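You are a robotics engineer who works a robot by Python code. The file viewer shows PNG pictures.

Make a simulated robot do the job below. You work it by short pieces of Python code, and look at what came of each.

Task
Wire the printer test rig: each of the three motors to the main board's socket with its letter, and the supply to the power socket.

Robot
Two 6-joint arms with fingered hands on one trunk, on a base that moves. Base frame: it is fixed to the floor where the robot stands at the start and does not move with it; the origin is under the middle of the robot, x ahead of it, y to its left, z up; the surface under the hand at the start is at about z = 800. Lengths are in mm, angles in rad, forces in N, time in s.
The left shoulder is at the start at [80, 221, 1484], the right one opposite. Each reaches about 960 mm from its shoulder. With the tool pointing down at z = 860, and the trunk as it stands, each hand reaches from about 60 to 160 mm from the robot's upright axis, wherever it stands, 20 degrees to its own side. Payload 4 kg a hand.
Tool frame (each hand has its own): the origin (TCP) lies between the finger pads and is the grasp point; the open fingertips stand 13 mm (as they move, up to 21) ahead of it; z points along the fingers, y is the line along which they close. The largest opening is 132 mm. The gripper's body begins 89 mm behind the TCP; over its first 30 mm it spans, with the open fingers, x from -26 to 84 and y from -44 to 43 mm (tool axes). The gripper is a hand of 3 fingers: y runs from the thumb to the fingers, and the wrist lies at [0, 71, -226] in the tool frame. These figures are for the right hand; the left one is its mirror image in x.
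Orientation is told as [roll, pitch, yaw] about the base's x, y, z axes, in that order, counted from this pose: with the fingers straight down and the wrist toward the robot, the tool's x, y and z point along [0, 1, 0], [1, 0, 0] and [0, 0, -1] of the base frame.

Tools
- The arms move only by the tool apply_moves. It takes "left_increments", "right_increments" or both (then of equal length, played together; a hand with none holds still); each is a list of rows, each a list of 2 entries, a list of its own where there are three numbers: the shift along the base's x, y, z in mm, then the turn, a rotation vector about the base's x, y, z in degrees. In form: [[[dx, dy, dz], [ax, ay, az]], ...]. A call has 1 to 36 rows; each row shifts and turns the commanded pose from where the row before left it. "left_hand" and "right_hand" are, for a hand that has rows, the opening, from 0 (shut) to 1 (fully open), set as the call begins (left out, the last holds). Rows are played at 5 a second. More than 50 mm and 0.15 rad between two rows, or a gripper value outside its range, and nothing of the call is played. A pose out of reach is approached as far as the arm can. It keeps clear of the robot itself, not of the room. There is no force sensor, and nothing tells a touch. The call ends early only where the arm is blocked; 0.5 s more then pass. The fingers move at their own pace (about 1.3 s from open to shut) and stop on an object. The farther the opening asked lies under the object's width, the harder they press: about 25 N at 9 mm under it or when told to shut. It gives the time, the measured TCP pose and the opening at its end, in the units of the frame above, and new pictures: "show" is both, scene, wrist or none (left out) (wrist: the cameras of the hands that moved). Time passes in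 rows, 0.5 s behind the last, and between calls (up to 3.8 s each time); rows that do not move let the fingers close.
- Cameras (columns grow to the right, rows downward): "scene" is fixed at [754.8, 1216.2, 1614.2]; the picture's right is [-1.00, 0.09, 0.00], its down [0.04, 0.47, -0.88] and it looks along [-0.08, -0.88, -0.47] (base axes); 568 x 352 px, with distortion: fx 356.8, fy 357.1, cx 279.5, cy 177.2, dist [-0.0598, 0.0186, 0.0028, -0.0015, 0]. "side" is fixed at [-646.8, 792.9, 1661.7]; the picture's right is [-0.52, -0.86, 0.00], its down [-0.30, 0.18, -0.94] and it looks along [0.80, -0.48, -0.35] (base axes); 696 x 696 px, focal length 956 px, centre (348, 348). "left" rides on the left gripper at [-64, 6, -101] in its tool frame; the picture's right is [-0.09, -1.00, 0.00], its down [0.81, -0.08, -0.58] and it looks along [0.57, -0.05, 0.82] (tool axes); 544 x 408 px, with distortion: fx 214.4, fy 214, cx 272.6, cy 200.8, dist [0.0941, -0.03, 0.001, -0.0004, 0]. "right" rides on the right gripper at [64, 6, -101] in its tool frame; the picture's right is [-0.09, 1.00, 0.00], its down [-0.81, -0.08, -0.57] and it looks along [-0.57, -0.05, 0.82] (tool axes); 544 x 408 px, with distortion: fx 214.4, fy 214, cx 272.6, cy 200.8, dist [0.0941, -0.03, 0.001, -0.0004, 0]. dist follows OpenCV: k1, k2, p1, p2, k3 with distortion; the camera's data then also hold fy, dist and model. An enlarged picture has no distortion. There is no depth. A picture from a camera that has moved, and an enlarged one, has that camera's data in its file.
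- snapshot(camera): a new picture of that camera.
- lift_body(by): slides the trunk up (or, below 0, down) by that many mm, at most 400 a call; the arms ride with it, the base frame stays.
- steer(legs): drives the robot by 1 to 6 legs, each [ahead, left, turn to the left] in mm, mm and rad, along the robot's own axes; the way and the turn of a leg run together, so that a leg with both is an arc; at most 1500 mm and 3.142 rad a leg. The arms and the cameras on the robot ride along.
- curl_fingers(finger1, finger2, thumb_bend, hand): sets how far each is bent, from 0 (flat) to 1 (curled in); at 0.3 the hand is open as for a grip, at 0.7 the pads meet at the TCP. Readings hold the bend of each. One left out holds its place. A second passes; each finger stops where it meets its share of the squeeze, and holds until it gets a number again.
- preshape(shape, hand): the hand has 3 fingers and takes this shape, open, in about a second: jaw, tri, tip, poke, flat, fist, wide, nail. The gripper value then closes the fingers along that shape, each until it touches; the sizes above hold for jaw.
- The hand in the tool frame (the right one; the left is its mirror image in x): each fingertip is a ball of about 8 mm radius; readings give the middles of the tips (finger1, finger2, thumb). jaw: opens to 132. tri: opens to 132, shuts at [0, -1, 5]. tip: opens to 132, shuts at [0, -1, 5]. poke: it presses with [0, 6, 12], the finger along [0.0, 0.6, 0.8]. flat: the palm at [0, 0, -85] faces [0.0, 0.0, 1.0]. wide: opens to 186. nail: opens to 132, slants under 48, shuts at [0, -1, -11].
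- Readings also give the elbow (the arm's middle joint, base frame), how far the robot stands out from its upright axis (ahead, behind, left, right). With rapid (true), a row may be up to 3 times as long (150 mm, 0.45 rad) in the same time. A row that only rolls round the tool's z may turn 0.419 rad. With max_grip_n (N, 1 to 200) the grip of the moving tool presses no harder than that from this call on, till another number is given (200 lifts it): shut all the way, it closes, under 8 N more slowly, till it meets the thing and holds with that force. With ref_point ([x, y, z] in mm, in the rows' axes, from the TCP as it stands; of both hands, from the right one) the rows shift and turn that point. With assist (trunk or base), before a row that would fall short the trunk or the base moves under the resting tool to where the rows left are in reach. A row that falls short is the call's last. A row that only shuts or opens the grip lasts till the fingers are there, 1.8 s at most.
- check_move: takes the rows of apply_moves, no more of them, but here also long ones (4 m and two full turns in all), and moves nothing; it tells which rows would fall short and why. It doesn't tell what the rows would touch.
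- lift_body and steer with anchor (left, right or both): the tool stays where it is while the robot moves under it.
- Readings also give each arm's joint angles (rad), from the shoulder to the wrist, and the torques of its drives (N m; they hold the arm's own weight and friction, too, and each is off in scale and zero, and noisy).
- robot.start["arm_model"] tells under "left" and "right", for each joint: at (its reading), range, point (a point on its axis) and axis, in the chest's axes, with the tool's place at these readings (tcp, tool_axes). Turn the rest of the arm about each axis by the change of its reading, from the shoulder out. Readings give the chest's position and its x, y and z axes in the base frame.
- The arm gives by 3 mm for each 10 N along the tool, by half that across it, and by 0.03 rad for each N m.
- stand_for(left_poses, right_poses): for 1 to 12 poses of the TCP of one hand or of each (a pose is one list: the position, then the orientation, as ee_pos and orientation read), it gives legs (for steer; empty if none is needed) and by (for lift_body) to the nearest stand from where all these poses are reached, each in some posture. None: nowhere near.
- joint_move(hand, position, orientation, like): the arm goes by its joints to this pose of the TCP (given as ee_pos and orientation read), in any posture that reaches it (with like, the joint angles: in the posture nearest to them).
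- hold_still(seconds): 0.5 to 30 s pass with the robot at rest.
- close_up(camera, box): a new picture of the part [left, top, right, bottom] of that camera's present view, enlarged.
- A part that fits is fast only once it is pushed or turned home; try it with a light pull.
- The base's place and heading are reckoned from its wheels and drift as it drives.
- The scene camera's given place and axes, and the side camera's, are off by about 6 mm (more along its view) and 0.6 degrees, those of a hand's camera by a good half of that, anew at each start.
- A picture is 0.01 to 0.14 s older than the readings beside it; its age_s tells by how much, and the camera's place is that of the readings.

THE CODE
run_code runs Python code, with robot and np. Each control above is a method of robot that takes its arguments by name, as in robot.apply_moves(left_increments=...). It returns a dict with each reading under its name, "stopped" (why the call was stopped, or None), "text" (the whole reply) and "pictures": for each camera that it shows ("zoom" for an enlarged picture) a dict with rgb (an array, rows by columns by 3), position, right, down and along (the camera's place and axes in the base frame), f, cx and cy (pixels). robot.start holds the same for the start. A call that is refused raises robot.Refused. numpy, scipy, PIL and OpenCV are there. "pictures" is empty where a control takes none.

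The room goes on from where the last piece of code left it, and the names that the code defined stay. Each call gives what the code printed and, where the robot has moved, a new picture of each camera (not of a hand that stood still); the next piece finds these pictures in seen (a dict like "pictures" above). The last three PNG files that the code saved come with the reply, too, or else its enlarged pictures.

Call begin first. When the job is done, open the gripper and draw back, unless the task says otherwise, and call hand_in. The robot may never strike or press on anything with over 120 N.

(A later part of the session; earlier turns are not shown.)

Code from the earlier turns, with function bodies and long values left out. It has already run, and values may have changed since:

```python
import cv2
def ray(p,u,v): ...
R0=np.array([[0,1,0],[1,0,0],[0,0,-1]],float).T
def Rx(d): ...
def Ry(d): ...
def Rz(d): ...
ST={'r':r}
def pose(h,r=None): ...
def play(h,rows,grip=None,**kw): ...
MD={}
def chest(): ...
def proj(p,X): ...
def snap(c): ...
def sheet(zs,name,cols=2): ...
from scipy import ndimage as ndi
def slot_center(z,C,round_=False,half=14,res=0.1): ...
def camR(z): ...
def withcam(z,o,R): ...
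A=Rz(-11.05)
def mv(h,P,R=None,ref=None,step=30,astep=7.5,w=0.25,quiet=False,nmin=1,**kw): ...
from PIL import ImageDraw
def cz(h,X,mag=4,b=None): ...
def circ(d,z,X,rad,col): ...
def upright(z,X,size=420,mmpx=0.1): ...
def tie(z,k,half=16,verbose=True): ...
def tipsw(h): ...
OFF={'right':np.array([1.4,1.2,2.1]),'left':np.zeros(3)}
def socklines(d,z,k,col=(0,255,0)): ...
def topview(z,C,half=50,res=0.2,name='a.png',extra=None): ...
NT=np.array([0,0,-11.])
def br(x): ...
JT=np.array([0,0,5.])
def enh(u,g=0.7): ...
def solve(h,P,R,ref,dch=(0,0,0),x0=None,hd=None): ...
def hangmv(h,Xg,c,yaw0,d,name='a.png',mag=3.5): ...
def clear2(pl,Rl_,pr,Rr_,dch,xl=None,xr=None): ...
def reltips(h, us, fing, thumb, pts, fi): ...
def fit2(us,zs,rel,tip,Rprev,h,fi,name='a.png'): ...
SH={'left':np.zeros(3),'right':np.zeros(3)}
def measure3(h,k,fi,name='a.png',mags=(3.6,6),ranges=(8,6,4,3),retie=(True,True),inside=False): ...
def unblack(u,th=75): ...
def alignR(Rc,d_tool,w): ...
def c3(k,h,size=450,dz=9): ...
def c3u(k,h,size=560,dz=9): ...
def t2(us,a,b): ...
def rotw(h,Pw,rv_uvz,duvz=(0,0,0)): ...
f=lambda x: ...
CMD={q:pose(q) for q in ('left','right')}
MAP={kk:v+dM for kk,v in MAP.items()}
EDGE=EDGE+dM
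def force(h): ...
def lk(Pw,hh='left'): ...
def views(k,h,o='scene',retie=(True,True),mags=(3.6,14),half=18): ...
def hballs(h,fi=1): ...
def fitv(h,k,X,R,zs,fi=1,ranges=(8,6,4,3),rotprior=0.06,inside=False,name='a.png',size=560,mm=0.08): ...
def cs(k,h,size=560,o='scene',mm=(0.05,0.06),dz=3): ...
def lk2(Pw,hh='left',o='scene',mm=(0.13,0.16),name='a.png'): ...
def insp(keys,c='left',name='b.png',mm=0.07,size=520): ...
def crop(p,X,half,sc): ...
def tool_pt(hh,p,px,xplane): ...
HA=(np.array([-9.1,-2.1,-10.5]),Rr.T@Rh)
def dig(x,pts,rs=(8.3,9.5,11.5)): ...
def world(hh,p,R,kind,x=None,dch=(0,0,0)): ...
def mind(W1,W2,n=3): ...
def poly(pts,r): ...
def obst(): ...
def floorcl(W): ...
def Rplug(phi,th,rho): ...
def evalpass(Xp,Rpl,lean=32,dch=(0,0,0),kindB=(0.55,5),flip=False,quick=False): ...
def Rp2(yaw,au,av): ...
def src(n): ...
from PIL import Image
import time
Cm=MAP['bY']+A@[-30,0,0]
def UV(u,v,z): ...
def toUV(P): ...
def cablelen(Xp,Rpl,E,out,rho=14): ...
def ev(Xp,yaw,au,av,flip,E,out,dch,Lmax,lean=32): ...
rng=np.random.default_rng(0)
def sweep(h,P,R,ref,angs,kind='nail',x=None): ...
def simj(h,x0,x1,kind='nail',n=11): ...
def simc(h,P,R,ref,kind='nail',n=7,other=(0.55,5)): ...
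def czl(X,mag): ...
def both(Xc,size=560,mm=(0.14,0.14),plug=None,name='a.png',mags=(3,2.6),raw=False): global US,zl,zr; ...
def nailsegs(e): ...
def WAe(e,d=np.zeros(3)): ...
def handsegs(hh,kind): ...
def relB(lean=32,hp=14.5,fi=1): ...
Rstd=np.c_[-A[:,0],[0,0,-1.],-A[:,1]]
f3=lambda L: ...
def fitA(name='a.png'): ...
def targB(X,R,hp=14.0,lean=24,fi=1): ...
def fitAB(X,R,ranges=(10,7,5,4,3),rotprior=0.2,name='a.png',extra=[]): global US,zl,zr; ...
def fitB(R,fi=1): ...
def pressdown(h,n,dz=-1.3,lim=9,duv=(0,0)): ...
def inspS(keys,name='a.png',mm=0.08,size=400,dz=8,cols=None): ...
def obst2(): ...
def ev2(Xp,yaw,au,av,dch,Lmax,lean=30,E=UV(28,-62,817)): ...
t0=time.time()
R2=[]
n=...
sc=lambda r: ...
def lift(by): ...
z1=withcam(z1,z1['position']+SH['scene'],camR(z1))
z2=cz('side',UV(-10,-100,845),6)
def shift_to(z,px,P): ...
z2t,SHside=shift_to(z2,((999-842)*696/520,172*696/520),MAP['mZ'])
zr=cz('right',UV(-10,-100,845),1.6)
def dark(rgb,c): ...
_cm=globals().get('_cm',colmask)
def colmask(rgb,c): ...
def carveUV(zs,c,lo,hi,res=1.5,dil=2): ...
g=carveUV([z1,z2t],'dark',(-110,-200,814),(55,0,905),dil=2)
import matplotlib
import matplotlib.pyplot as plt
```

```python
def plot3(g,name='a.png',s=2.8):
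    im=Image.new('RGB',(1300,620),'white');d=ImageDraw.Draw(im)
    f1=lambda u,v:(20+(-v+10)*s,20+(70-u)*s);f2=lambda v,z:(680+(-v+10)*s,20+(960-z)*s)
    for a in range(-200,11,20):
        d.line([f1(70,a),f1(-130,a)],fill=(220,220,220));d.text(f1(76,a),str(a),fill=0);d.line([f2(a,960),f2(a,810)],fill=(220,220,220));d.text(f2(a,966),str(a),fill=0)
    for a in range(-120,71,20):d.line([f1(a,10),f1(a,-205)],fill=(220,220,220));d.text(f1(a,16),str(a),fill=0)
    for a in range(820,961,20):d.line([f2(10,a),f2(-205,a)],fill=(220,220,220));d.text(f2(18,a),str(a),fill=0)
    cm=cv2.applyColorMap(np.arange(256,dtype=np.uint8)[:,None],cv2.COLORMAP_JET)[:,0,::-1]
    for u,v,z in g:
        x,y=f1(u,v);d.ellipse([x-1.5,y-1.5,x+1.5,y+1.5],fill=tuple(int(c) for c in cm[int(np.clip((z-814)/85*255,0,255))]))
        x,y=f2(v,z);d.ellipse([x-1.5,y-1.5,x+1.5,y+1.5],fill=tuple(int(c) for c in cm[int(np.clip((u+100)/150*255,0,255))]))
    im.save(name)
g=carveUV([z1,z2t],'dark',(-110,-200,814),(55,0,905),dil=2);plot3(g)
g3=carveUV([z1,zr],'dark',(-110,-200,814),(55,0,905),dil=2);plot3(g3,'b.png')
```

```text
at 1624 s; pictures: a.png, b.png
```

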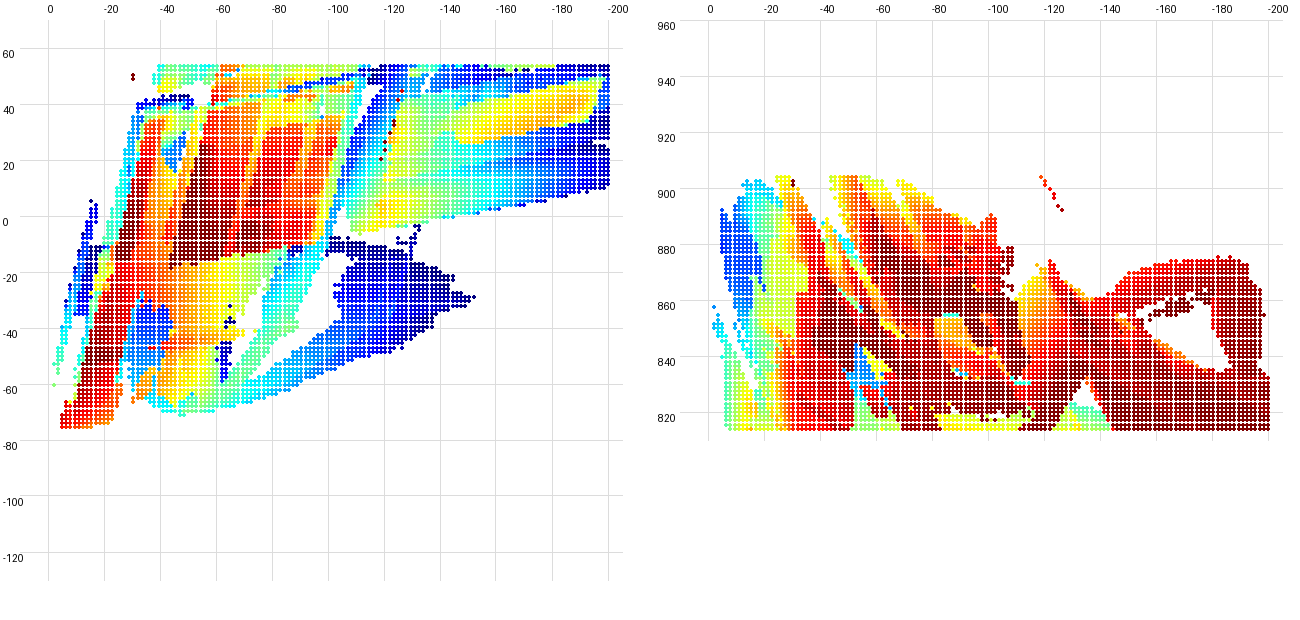

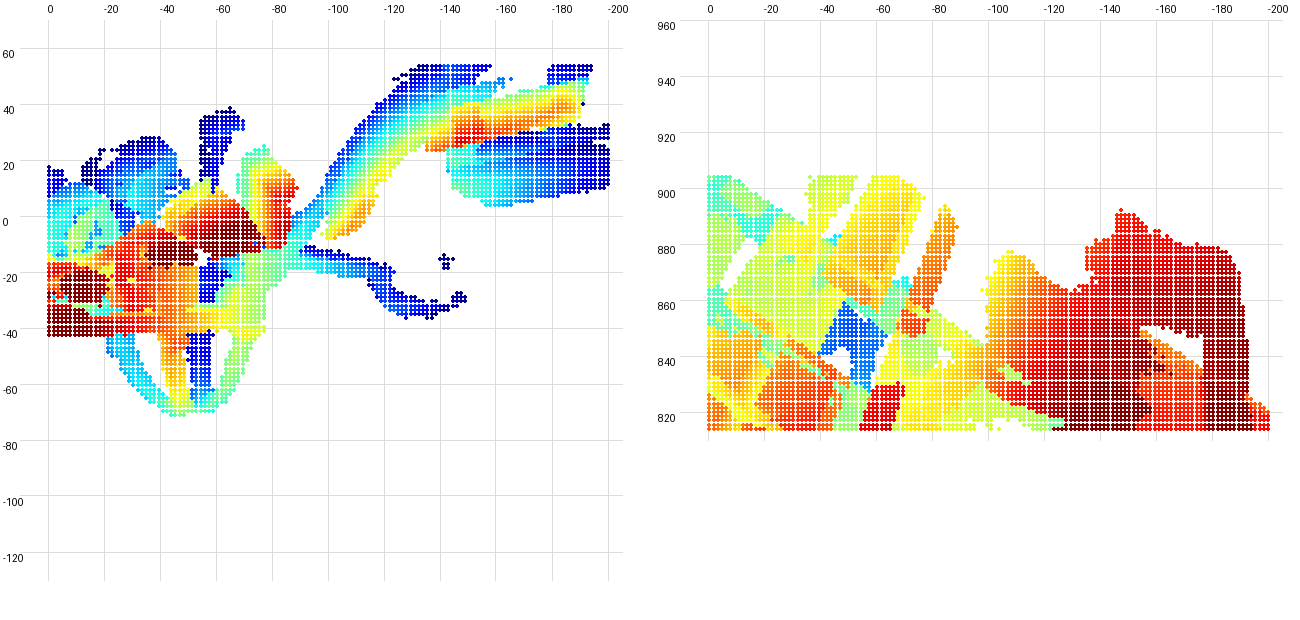

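```python
def dens(p,n=120):
    p=np.array(p,float);s=np.r_[0,np.cumsum(np.linalg.norm(np.diff(p,axis=0),axis=1))];t=np.linspace(0,s[-1],n);return np.c_[np.interp(t,s,p[:,0]),np.interp(t,s,p[:,1])]
def curve3(za,pa,zb,pb,zc=None,pc=None):
    ra=[ray(za,*q) for q in dens(pa)];rb=[ray(zb,*q) for q in dens(pb)];oa,ob=ra[0][0],rb[0][0];da=np.array([r[1] for r in ra]);db=np.array([r[1] for r in rb])
    b=da@db.T;w=oa-ob;d=(da@w)[:,None];e=(db@w)[None];den=1-b*b;ta=(b*e-d)/den;tb=(e-b*d)/den
    Pa=oa+ta[...,None]*da[:,None];Pb=ob+tb[...,None]*db[None];Cc=np.linalg.norm(Pa-Pb,axis=2);P=(Pa+Pb)/2
    if zc is not None:
        from scipy.spatial import cKDTree
        Cc=Cc+cKDTree(dens(pc,400)).query(proj(zc,P.reshape(-1,3)))[0].reshape(Cc.shape)*np.linalg.norm(P[0,0]-zc['position'])/zc['f']
    n,m=Cc.shape;S=np.full((n+1,m+1),1e9);S[0,0]=0
    for i in range(n):
        for j in range(m):S[i+1,j+1]=Cc[i,j]+min(S[i,j],S[i,j+1],S[i+1,j])
    i,j=n,m;path=[]
    while i>0 and j>0:
        path.append((i-1,j-1));q=np.argmin([S[i-1,j-1],S[i-1,j],S[i,j-1]]);i,j=[(i-1,j-1),(i-1,j),(i,j-1)][q]
    path=path[::-1];return np.array([toUV(P[i,j]) for i,j in path]),np.array([Cc[i,j] for i,j in path])
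ps=np.array([(338,65),(336,110),(340,160),(358,205),(392,255),(408,300),(420,335),(450,357),(490,361),(530,340),(552,305),(540,278),(500,260),(450,251),(400,255),(355,263),(320,248),(295,242)])*z1['rgb'].shape[0]/520
pd=(np.array([(1213,97),(1170,118),(1120,150),(1080,190),(1055,235),(1030,270),(995,300),(980,325),(982,355),(990,358),(993,330),(985,290),(965,250),(945,215),(915,195),(885,180),(875,140)])-[842,0])*696/520
cv,er=curve3(z1,ps,z2t,pd);L=np.r_[0,np.cumsum(np.linalg.norm(np.diff(cv[::6],axis=0),axis=1))]
for q,e,l in zip(cv[::6],er[::6],L):print(q.round(),round(e,1),round(l))
```

```text
[  41. -188.  873.] 1.3 0
[  38. -175.  870.] 0.8 14
[  37. -162.  866.] 0.9 28
[  34. -148.  860.] 1.3 42
[  30. -137.  855.] 0.2 56
[  24. -125.  849.] 0.3 71
[  16. -115.  842.] 0.5 85
[   6. -105.  836.] 0.7 101
[ -0. -95. 829.] 0.4 115
[ -6. -82. 824.] 1.2 129
[-12. -72. 817.] 1.2 143
[-26. -66. 812.] 0.4 159
[-41. -61. 815.] 1.9 175
[-55. -61. 823.] 0.1 191
[-64. -60. 838.] 0.3 209
[-65. -58. 852.] 0.1 223
[-56. -56. 861.] 0.1 236
[-43. -54. 868.] 0.1 251
[-29. -54. 870.] 0.6 265
[-14. -54. 868.] 0.2 280
[  0. -52. 865.] 0.0 295
[  9. -47. 867.] 0.5 305
[ 11. -37. 875.] 0.1 318
[ 25. -38. 880.] 0.8 333
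at 1624 s; pictures: none, as the robot has not moved
```

```python
def Rcage(hd,lean): return Rz(hd)@Rx(lean)@Rz(90)@Rz(180)@R0   # tool x along heading hd; lean>0: tool z toward heading hd+90
print(A.T@Rcage(79,-30)[:,2],A.T@Rcage(79,-30)[:,1])
O=obst2();x=np.array([-.2,.4,1.4,.5,-1.7,.3])
for P,hd,ln in [(UV(24,-125,880),115,-15),(UV(24,-125,826),115,-15),(UV(24,-125,826),115,-25),(UV(22,-118,900),100,-30),(UV(30,-114,960),85,-40),(UV(35,-112,990),79,-45),(UV(90,-112,980),79,-45),(UV(135,-112,930),79,-35),(UV(150,-112,900),79,-30)]:
    R_=Rcage(hd,ln);x_=solve('right',P,R_,JT,x0=x)
    if x_ is None:print(toUV(P),None);continue
    x=x_;W=world('right',P-R_@JT,R_,(0.55,10,1),x);print(toUV(P),x.round(2),f3(mind(W,O,2)),floorcl(W))
```

```text
[ 0.5   0.   -0.87] [0.87 0.   0.5 ]
[  24. -125.  880.] None
[  24. -125.  826.] None
[  24. -125.  826.] [-0.19  0.34  1.4  -0.07 -2.   -0.28] [(13.2, 'th', 'sup'), (19.8, 'f2', 'sup')] (np.float64(-2.8), 'th')
[  22. -118.  900.] None
[  30. -114.  960.] None
[  35. -112.  990.] None
[  90. -112.  980.] None
[ 135. -112.  930.] [-0.2   0.59  1.29  0.03 -1.96  0.4 ] [(43.3, 'th', 'mZ'), (68.3, 'cam', 'green')] (np.float64(98.2), 'th')
[ 150. -112.  900.] [-0.18  0.68  1.05  0.06 -1.9   0.38] [(15.6, 'th', 'mZ'), (48.0, 'f2', 'mZ')] (np.float64(69.7), 'th')
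at 1624 s; pictures: none, as the robot has not moved
```

```python
def j5(hh,P,R,ref,dch,x0):
    m=MD[hh];lo=m['lo'].copy();m['lo'][4]=-2.6;x=solve(hh,P,R,ref,dch,np.array(x0));m['lo'][:]=lo;return None if x is None else (float(x[2].round(2)),float(x[4].round(2)))
hb,Rb=relB(32,14,0);RBs=Rstd@Rb.T;Rb_=Rp2(-42,-44,-14);Xh=UV(-30,-95,856)
for dch in [(0,0,0),(0,0,60),(0,0,120),(0,0,180),(-80,0,0),(-80,0,60),(-140,0,0),(0,100,60),(0,-100,60)]:
    print(dch,'pick',j5('right',UV(-22,-130,820),Rcage(68,0),NT,dch,[-.2,.4,1.4,.5,-1.7,.5]),'cage',j5('right',UV(24,-125,826),Rcage(115,-10),JT,dch,[-.2,.4,1.4,0,-1.7,0]),'top',j5('right',UV(35,-112,990),Rcage(79,-50),JT,dch,[-.2,.4,1.4,0,-1.7,0]),
      'A',j5('right',Xh,Rb_@Ry(180)@HA[1].T,HA[0],dch,[-.2,.1,1.6,1,-1.5,.5]),'B',j5('left',Xh,Rb_@Rb.T,hb,dch,[-.2,.2,1.6,.3,-1.5,-1.2]),'ins',j5('left',MAP['mZ'],RBs,hb,dch,[-.6,.7,1,-.6,-1.7,-.5]))
for hd in (-101,-70):
  for ln in (0,25): print(hd,ln,[ (lambda x:None if x is None else x.round(2).tolist())(solve('right',P,Rcage(hd,ln),JT,x0=np.array([-.3,.3,1.6,-.3,-1.3,-2.3]))) for P in (UV(24,-125,826),UV(35,-112,990),UV(135,-112,930))])
print(robot.start.get('text','')[:1500])
```

```text
(0, 0, 0) pick (1.08, -2.16) cage (1.11, -2.15) top (1.91, -2.02) A (1.55, -1.82) B (1.51, -1.49) ins (0.84, -1.64)
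(0, 0, 60) pick (0.82, -1.96) cage (0.88, -1.95) top (1.81, -1.85) A (1.36, -1.7) B (1.32, -1.32) ins (0.44, -1.4)
(0, 0, 120) pick None cage (0.43, -1.65) top (1.68, -1.69) A (1.12, -1.57) B (1.08, -1.13) ins None
(0, 0, 180) pick None cage None top (1.52, -1.51) A (0.77, -1.4) B (0.71, -0.9) ins None
(-80, 0, 0) pick None cage (0.34, -1.8) top (1.63, -1.92) A (1.23, -1.76) B (1.18, -1.4) ins None
(-80, 0, 60) pick None cage None top (1.53, -1.76) A (1.0, -1.63) B (0.94, -1.22) ins None
(-140, 0, 0) pick None cage None top (1.38, -1.81) A (0.9, -1.67) B (0.81, -1.27) ins None
(0, 100, 60) pick (0.86, -2.03) cage (0.96, -1.95) top (1.88, -1.85) A (1.32, -1.86) B (1.16, -1.22) ins None
(0, -100, 60) pick (0.6, -1.81) cage (0.62, -1.85) top (1.66, -1.83) A (1.32, -1.53) B (1.38, -1.41) ins (0.96, -1.52)
-101 0 [[-0.26, 0.25, 1.51, -0.31, -1.13, -2.66], [-0.28, 0.42, 1.76, -0.29, -1.54, -2.77], [-0.2, 0.6, 1.27, -0.26, -1.22, -2.75]]
-101 25 [[-0.36, 0.03, 1.64, -0.76, -0.75, -2.29], [-0.38, 0.16, 1.96, -0.56, -1.13, -2.62], [-0.27, 0.33, 1.54, -0.55, -0.86, -2.56]]
-70 0 [None, None, None]
-70 25 [None, None, None]
time_s: 0.0
left_ee_pos: [438.9, 779.3, 1084.7]
left_orientation: [-0.002, 0.003, 0.003]
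left_opening: 132.1
left_shape: jaw
left_bend: [0.3, 0.3, 0.3]
left_fingertips: [[-12.7, 73.4, 4.7], [12.2, 74.8, 5.1], [0.0, -75.4, 4.3]]
left_joint angles: [0.918, 1.204, 0.0, 0.265, -0.565, -1.885, -0.981]
left_joint torques: [-0.48, 25.54, -1.61, 4.03, -0.27, -0.41, -0.33]
left_elbow: [302.2, 509.1, 1383.4]
right_ee_pos: [657.8, -44.3, 985.2]
right_orientation: [-0.002, 0.003, 0.0]
right_opening: 131.7
right_shape: jaw
right_bend: [0.3, 0.3, 0.3]
right_fingertips: [[12.1, 74.1, 4.6], [-12.1, 74.5, 5.0], [0.2, -74.5, 3.5]]
right_joint angles: [-0.265, 1.042, 0.0, 0.302, 0.188, -2.016, 0.286]
right_joint torques: [-0.46, 26.03, 0.38, 6.39, 0.11, -0.4, -0.03]
right_elbow: [410.2, -127.8, 1328.6]
trunk travel left (down, up): [-737.0, 103.0]
robot x, y, heading: [-2.1, 0.8, -0.002]
stands out: [790.0, 290.0, 834.0, 305.0]
chest position: [5.1, 3.2, 1484.0]
chest axes: [[1.0, 0.0, -0.0035], [0.0, 1.0, -0.0022], [0.0035, 0.0022, 1.0]]
at 1624 s; pictures: none, as the robot has not moved
```

```python
r=robot.steer(legs=[[0,-100,0]]);ST['r']=r;print(r['stopped'],r['text'][r['text'].find('robot x'):][:200])
lift(55)
h='right';R_=Rcage(95,-25)
print(CMD['right'][0],ST['r']['right_joint angles'])
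if simc(h,UV(-20,-125,930),R_,JT,n=5): mv(h,UV(-20,-125,930),R_,ref=JT,step=25)
a=cz('right',UV(30,-100,830),1.5);topview(a,UV(30,-100,832.6),half=100,res=0.3,name='a.png')
```

```text
None robot x, y, heading: [160.0, 34.0, -0.007]
stands out: [519.0, 290.0, 486.0, 297.0]
chest position: [165.4, 39.2, 1385.3]
chest axes: [[1.0, -0.0092, -0.0019], [0.0091, 1.0, -0.0014], [0.0019, 0.0014,
None [ 165.2   38.8 1436.6]
[ 630.6  -87.6 1043.3] [0.042, 0.033, 0.0, 2.217, 0.99, -1.976, 1.681]
0.25 None
at 1627 s; pictures: scene, right, left, side, a.png
```

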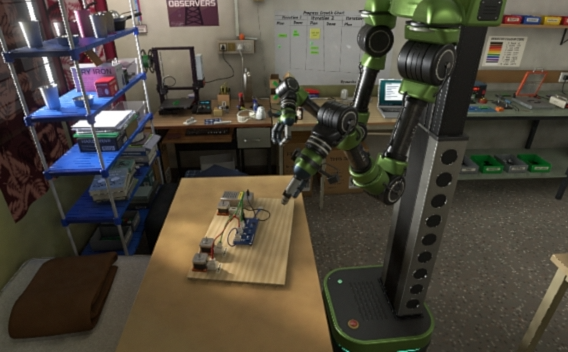

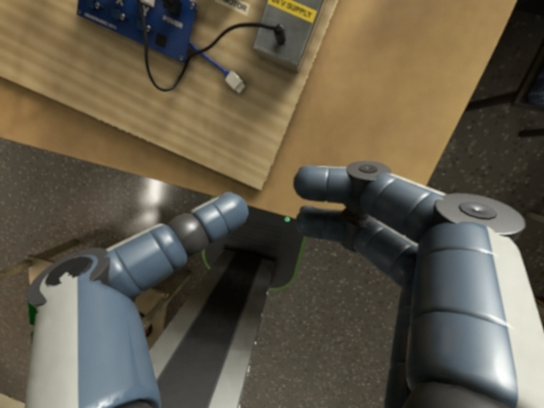

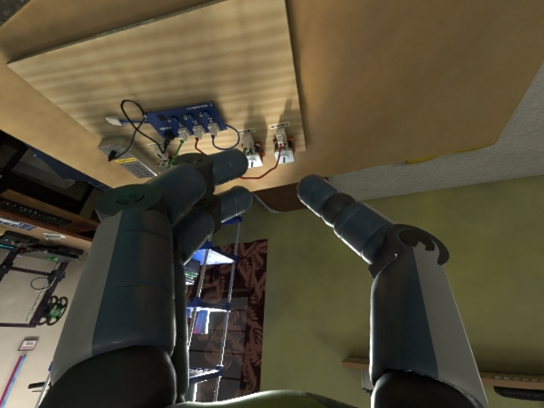

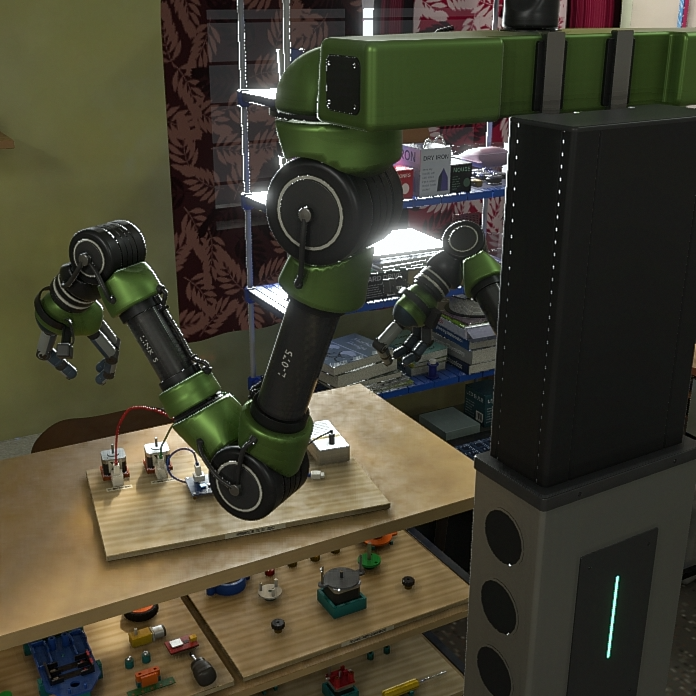

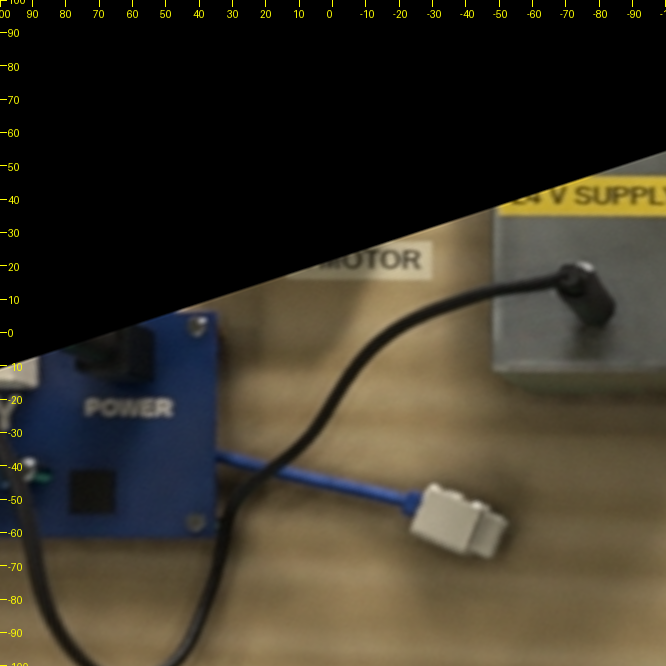

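```python
p,Rc=CMD[h]
if simc(h,UV(-60,-150,930),Rc,JT,n=4):
    mv(h,UV(-60,-150,930),Rc,ref=JT,step=25)
    R_=Rcage(90,-35)
    if simc(h,UV(0,-135,915),R_,JT,n=6): mv(h,UV(0,-135,915),R_,ref=JT,step=20)
a=cz('right',UV(40,-90,830),1.3);topview(a,UV(40,-90,832.6),half=90,res=0.25,name='a.png')
```

```text
0.33 [-0.05  0.03  2.09  0.91 -1.84  1.62] rig 158.0 ('f1', 'supbarrel') other 325.7 ('upper', 'upper') floor 190.4 f2
0.67 [-0.14  0.04  1.96  0.86 -1.71  1.58] rig 120.2 ('f1', 'supbarrel') other 325.7 ('upper', 'upper') floor 154.2 f2
1.0 [-0.21  0.07  1.82  0.83 -1.58  1.54] rig 89.0 ('f1', 'supbarrel') other 325.6 ('upper', 'upper') floor 118.0 f2
right pinch [683.77   9.43 932.41] read-cmd [-1.47 -1.42  0.52] q [-0.204, 0.054, 0.0, 1.848, 0.838, -1.592, 1.536]
0.2 [-0.25  0.13  1.77  0.72 -1.72  1.35] rig 81.2 ('f1', 'supbarrel') other 325.0 ('upper', 'upper') floor 116.9 f2
0.4 [-0.3   0.18  1.72  0.58 -1.83  1.15] rig 75.8 ('f2', 'supbarrel') other 324.3 ('upper', 'upper') floor 114.7 th
0.6 [-0.35  0.22  1.67  0.42 -1.91  0.93] rig 68.6 ('f2', 'supbarrel') other 323.2 ('upper', 'upper') floor 108.9 th
0.8 [-0.4   0.25  1.63  0.23 -1.94  0.69] rig 61.0 ('f2', 'supbarrel') other 319.1 ('fore', 'upper') floor 103.3 th
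1.0 [-0.44  0.25  1.6   0.04 -1.94  0.44] rig 55.8 ('f2', 'supbarrel') other 307.4 ('fore', 'upper') floor 98.1 th
right pinch [740.46  17.55 915.54] read-cmd [ 0.57 -0.2   1.2 ] q [-0.438, 0.244, 0.0, 1.627, 0.04, -1.953, 0.44]
at 1633 s; pictures: scene, right, side, a.png
```

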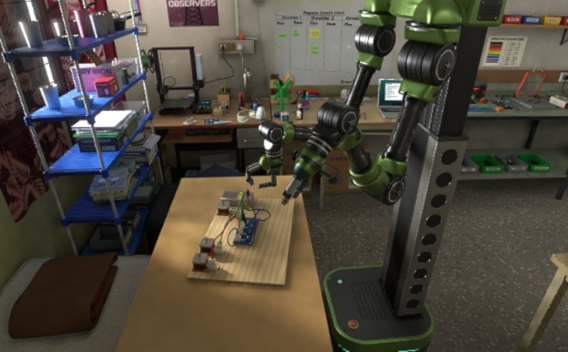

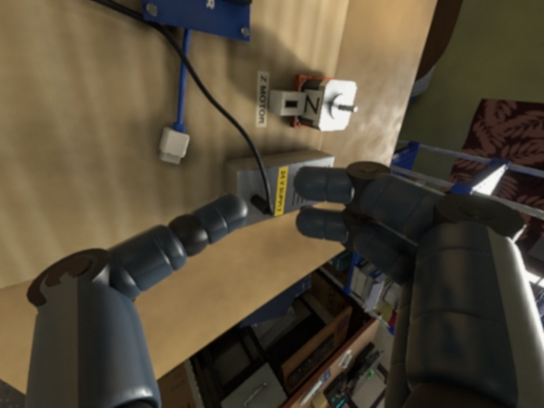

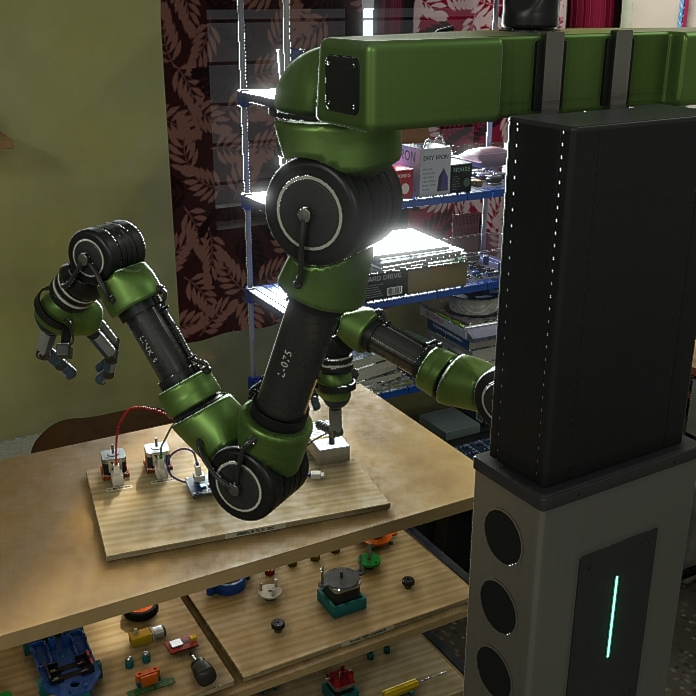

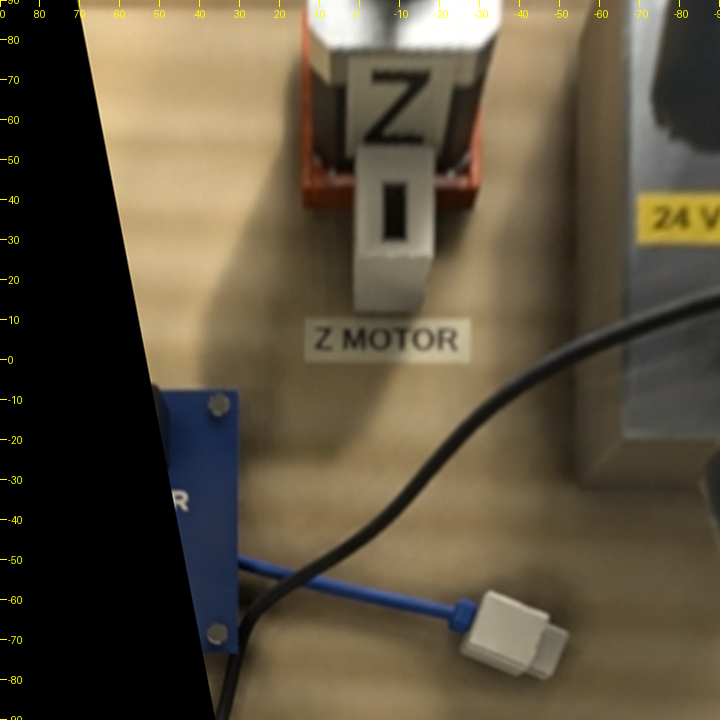

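```python
z=cz('right',UV(77,-99,832.6),4);Xs,s_=slot_center(z,UV(77,-99,832.6));print(toUV(Xs),s_)
dl=Xs-MAP['mZ'];dl[2]=0;print(dl)
MAP_y137={kk:v.copy() for kk,v in MAP.items()}
for kk in MAP: MAP[kk]=MAP[kk]+dl
Cm=Cm+dl;EDGE=EDGE+dl;SH['scene']=SH['scene']+dl;SHside=SHside+dl
z=cz('scene',MAP['mZ']-SH['scene'],16);z=withcam(z,z['position']+SH['scene'],camR(z));zt=tie(z,'mZ');SHmZ=SH['scene']+zt['position']-z['position'];print(SH['scene'],SHmZ)
u=upright(zt,MAP['mZ'],500,0.1);im=Image.fromarray(u['rgb']);socklines(ImageDraw.Draw(im),u,'mZ');im.save('a.png')
r=robot.preshape(shape='jaw',hand='right');ST['r']=r
```

```text
[ 77.25 -98.75 832.6 ] 0.9823088645935059
[-3.98  7.48  0.  ]
tie mZ 0.97 [-0.21 -0.59  0.89]
[-2.09 12.87 -6.9 ] [-2.31 12.28 -6.01]
at 1634 s; pictures: scene, right, side, a.png
```

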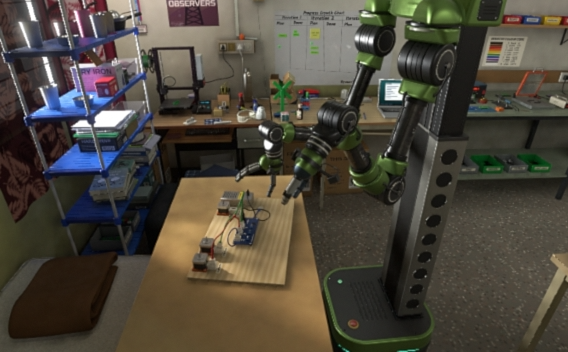

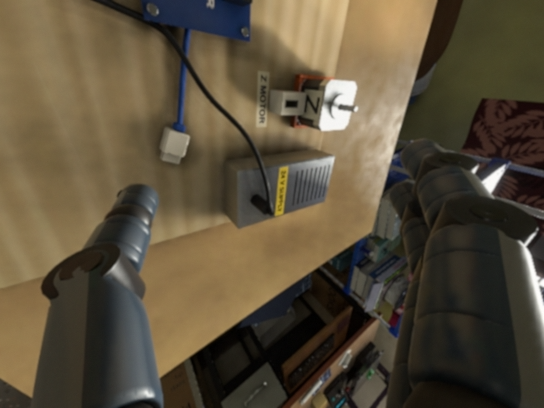

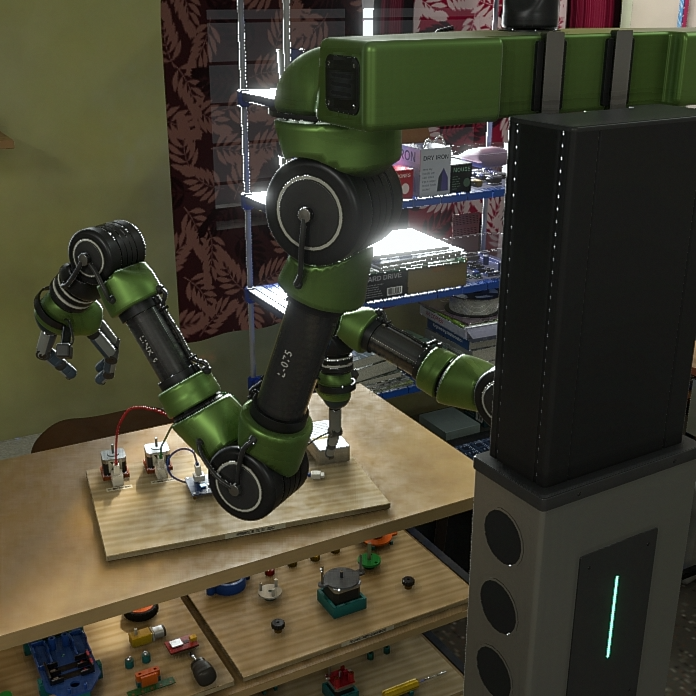

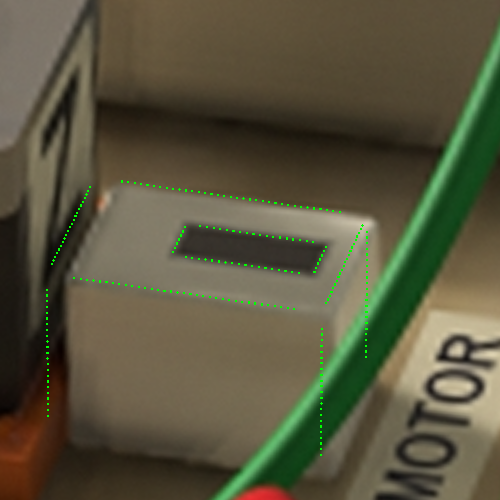

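```python
r=play(h,[[[0,0,0],[0,0,0]]]*3,grip=0.25)
R_=Rcage(115,-12)
if simc(h,UV(23,-123,868),R_,JT,kind=(0.55,14,1),n=4):
    mv(h,UV(23,-123,868),R_,ref=JT,step=15)
def chk(Pw,name='a.png',mm=0.25,cams=('right','scene','side'),size=460,hh='right'):
    out=[]
    for c in cams:
        sh={'scene':SH['scene'],'side':SHside}.get(c,np.zeros(3));d=np.linalg.norm(snap(c)['position']-Pw) if c in('left','right') else 0
        z=cz(c,Pw-sh,{'scene':min(20,2.6/mm),'side':min(20,2.6/mm)}.get(c,max(1.0,min(6,d*408/214/(size*mm)))));z=withcam(z,z['position']+sh,camR(z));u=upright(z,Pw,size,mm)
        e=enh(u,0.9);im=Image.fromarray(e['rgb'] if isinstance(e,dict) else e);dd=ImageDraw.Draw(im)
        if hh:
            for t in tipsw(hh): circ(dd,u,t+OFF[hh],8,(255,255,0))
        out.append(np.array(im))
    sheet(out,name,len(out))
chk(UV(23,-123,850))
```

```text
0.3333333333333333 None
at 1636 s; pictures: scene, right, side, a.png
```

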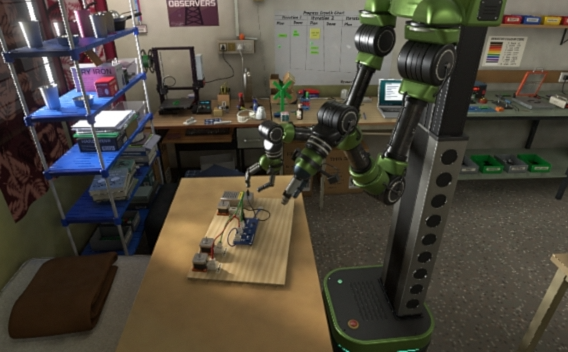

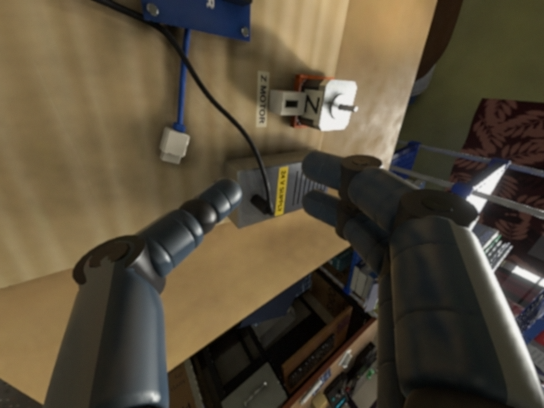

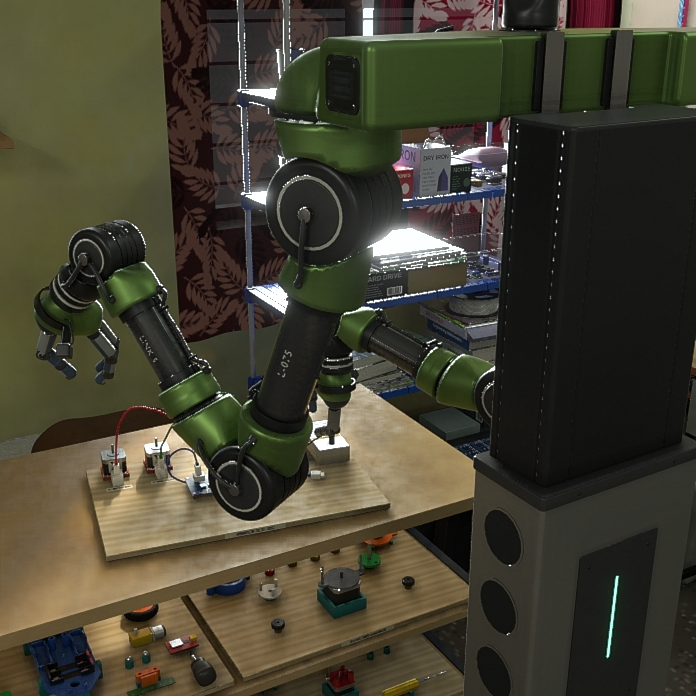

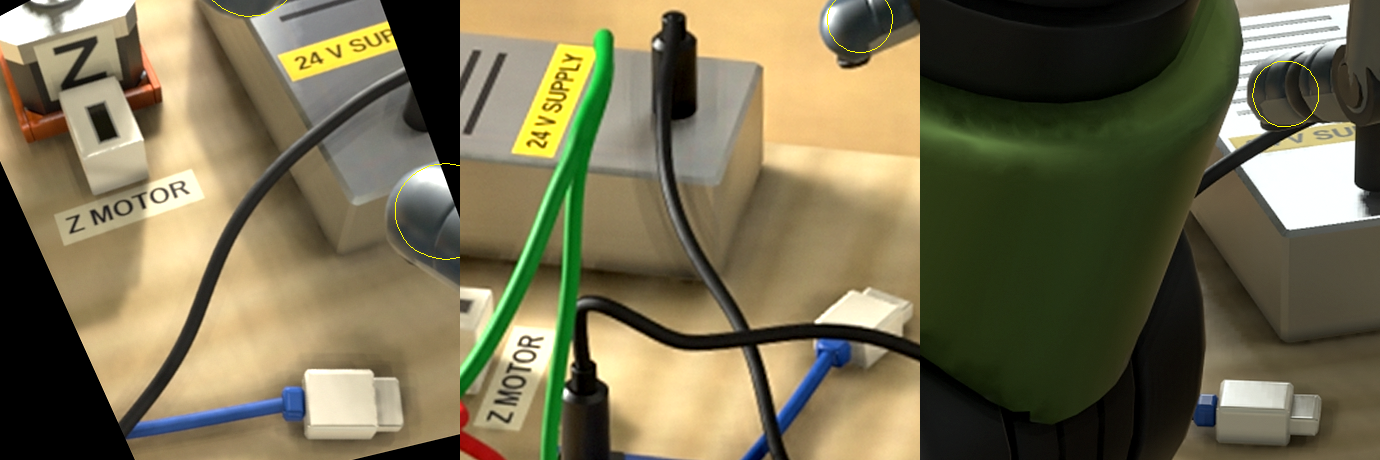

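```python
x0=[-.44,.4,1.3,0,-1.9,.2]
for zz in (868,850,831):
    print(zz,[(ln,j5('right',UV(23,-123,zz),Rcage(112,ln),JT,(0,0,0),x0)) for ln in (-10,-18,-25,-32)])
print([(ln,j5('right',UV(-22,-130,820),Rcage(68,ln),NT,(0,0,0),x0),j5('right',UV(-22,-130,850),Rcage(68,ln),NT,(0,0,0),x0)) for ln in (0,-10,-20,-30)],chest())
```

```text
868 [(-10, (0.9, -2.06)), (-18, (1.12, -2.01)), (-25, (1.26, -1.94)), (-32, (1.37, -1.84))]
850 [(-10, (0.82, -2.0)), (-18, (1.06, -1.96)), (-25, (1.2, -1.88)), (-32, (1.32, -1.79))]
831 [(-10, (0.73, -1.92)), (-18, (0.98, -1.89)), (-25, (1.14, -1.82)), (-32, (1.26, -1.73))]
[(0, (0.69, -1.85), (0.86, -1.96)), (-10, (0.95, -1.82), (1.07, -1.92)), (-20, (1.11, -1.75), (1.22, -1.84)), (-30, (1.22, -1.65), (1.32, -1.74))] [ 166.1   38.7 1437.1]
at 1636 s; pictures: none, as the robot has not moved
```

```python
R_=Rcage(112,-26)
if simc(h,UV(23,-123,866),R_,JT,kind=(0.55,14,1),n=4):
    mv(h,UV(23,-123,866),R_,ref=JT,step=15)
chk(UV(23,-123,850))
```

```text
0.33 [-0.42  0.29  1.51  0.03 -1.94  0.3 ] rig 37.3 ('f2', 'supbarrel') other 312.8 ('fore', 'upper') floor 65.8 th
0.67 [-0.4   0.34  1.4   0.02 -1.94  0.15] rig 33.4 ('th', 'sup') other 317.2 ('fore', 'upper') floor 50.5 th
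1.0 [-0.39  0.4   1.27 -0.   -1.92  0.  ] rig 22.0 ('th', 'sup') other 314.8 ('upper', 'upper') floor 35.2 th
right pinch [758.87  31.95 866.28] read-cmd [-0.68  0.12  0.01] q [-0.391, 0.386, 0.0, 1.304, 0.003, -1.934, -0.002]
at 1637 s; pictures: scene, right, side, a.png
```

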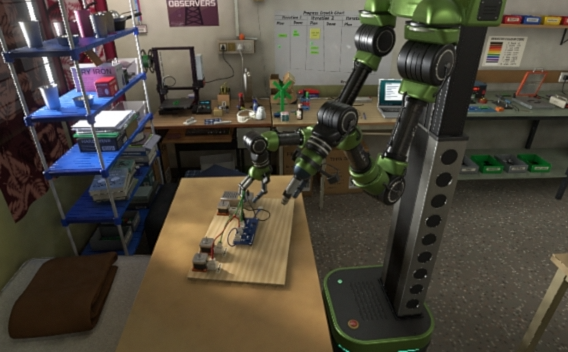

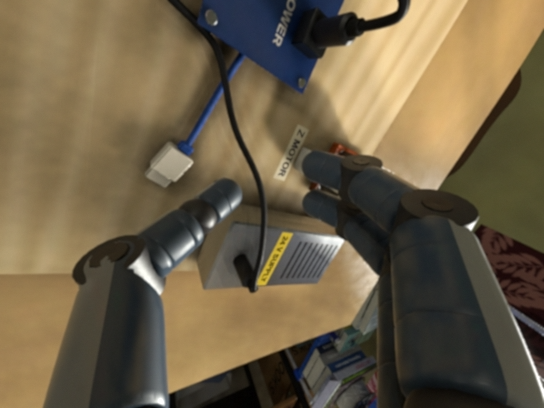

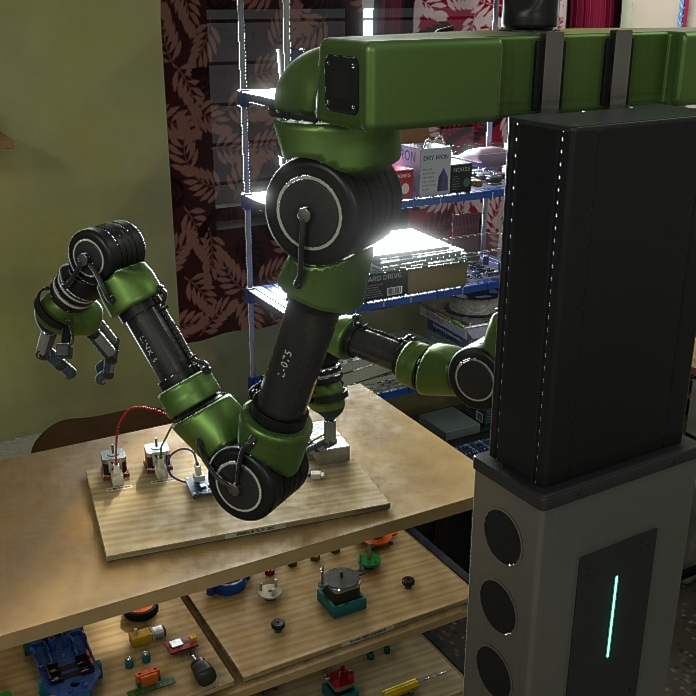

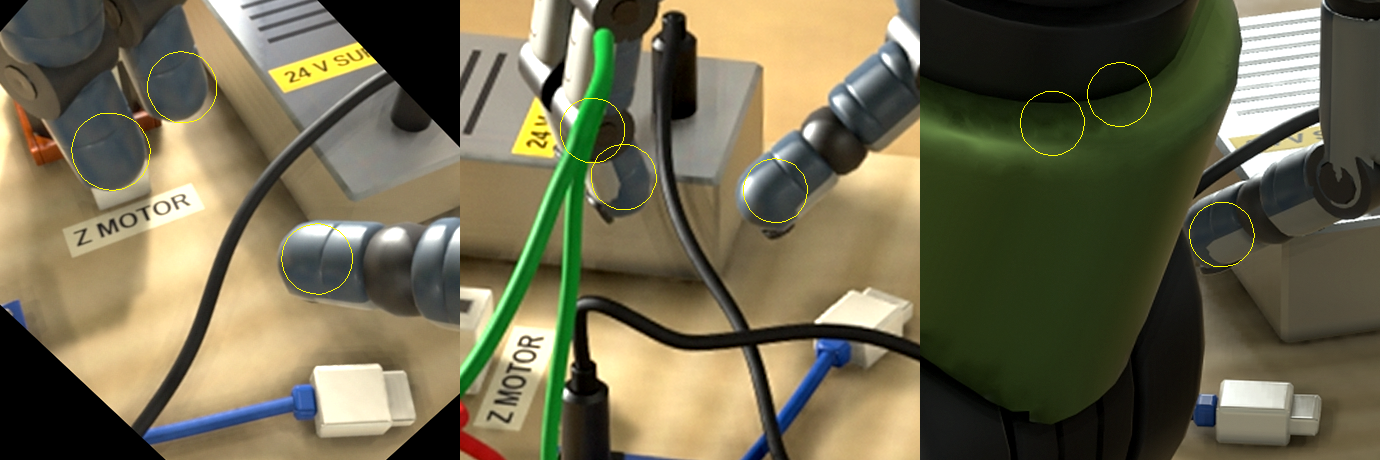

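```python
R_=Rcage(110,-16)
if simc(h,UV(25,-122,833),R_,JT,kind=(0.63,10,1),n=3) or True:
    mv(h,UV(25,-122,848),Rcage(111,-21),ref=JT,step=6,grip=0.19)
    mv(h,UV(25,-122,833),R_,ref=JT,step=5)
r=play(h,[[[0,0,0],[0,0,0]]]*2,grip=0.0,max_grip_n=6);print(r['right_fingertips'],r['right_opening'])
chk(UV(23,-123,845))
```

```text
0.5 [-0.39  0.47  1.12  0.01 -1.92  0.02] rig 17.2 ('th', 'sup') other 309.8 ('upper', 'upper') floor 22.0 th
1.0 [-0.39  0.56  0.93  0.01 -1.91  0.04] rig 17.5 ('th', 'sup') other 305.8 ('upper', 'upper') floor 7.2 th
right pinch [761.09  32.7  848.57] read-cmd [-0.89  0.55  1.13] q [-0.393, 0.454, 0.0, 1.152, 0.007, -1.93, 0.016]
right pinch [761.47  32.25 833.61] read-cmd [ 0.13 -1.42  1.29] q [-0.391, 0.541, 0.0, 0.97, 0.014, -1.93, 0.04]
[[12.3, 4.7, 5.7], [-12.9, 4.0, 5.0], [0.1, -4.0, 2.6]] 0.0
at 1642 s; pictures: scene, right, side, a.png
```

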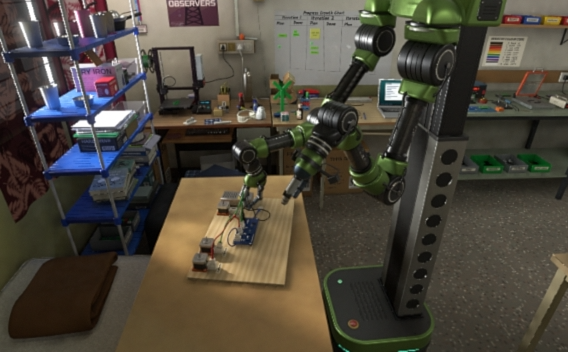

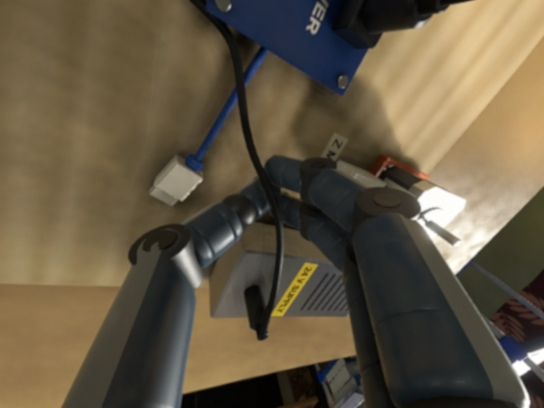

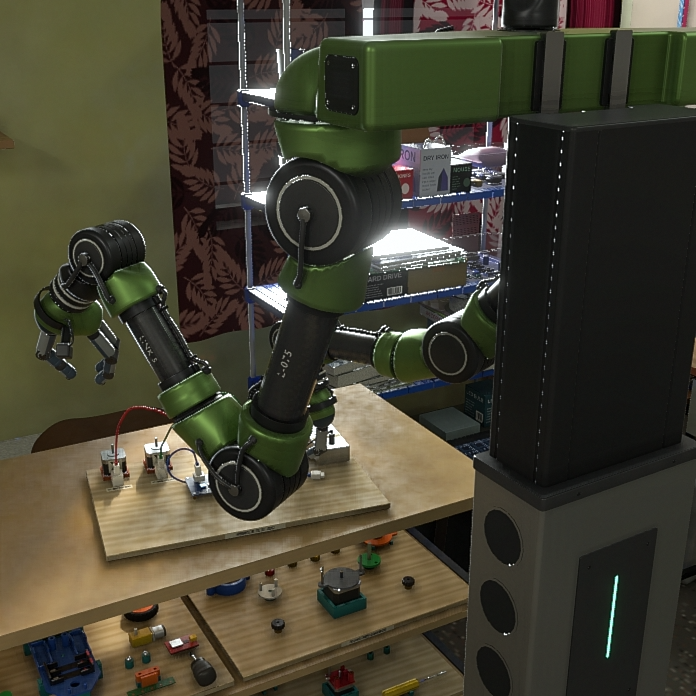

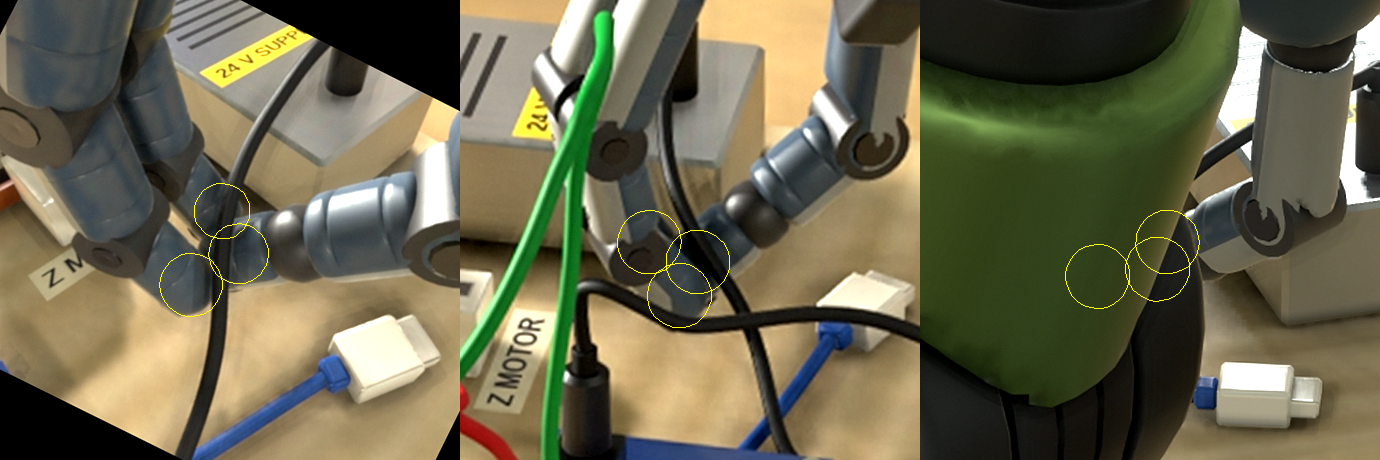

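```python
def carry(h,steps,ref,lim=2.5,kind=(0.63,0,1),**kw):
    for P,R in steps:
        if not simc(h,P,R,ref,kind=kind,n=2):print('not clear');return False
        mv(h,P,R,ref=ref,quiet=True,**{'step':5,'astep':3,**kw})
    return True
carry(h,[(UV(22,-118,865),Rcage(108,-28)),(UV(18,-114,900),Rcage(102,-38))],JT)
z=cz('scene',UV(10,-100,880)-SH['scene'],6);Image.fromarray(z['rgb']).resize((1136,702)).save('a.png')
```

```text
1.0 [-0.41  0.37  1.31  0.02 -1.89  0.09] rig 30.2 ('th', 'sup') other 314.8 ('upper', 'upper') floor 40.0 th
1.0 [-0.45  0.27  1.52  0.01 -1.83  0.23] rig 52.1 ('f1', 'barrel') other 305.7 ('fore', 'upper') floor 73.5 th
at 1647 s; pictures: scene, right, side, a.png
```

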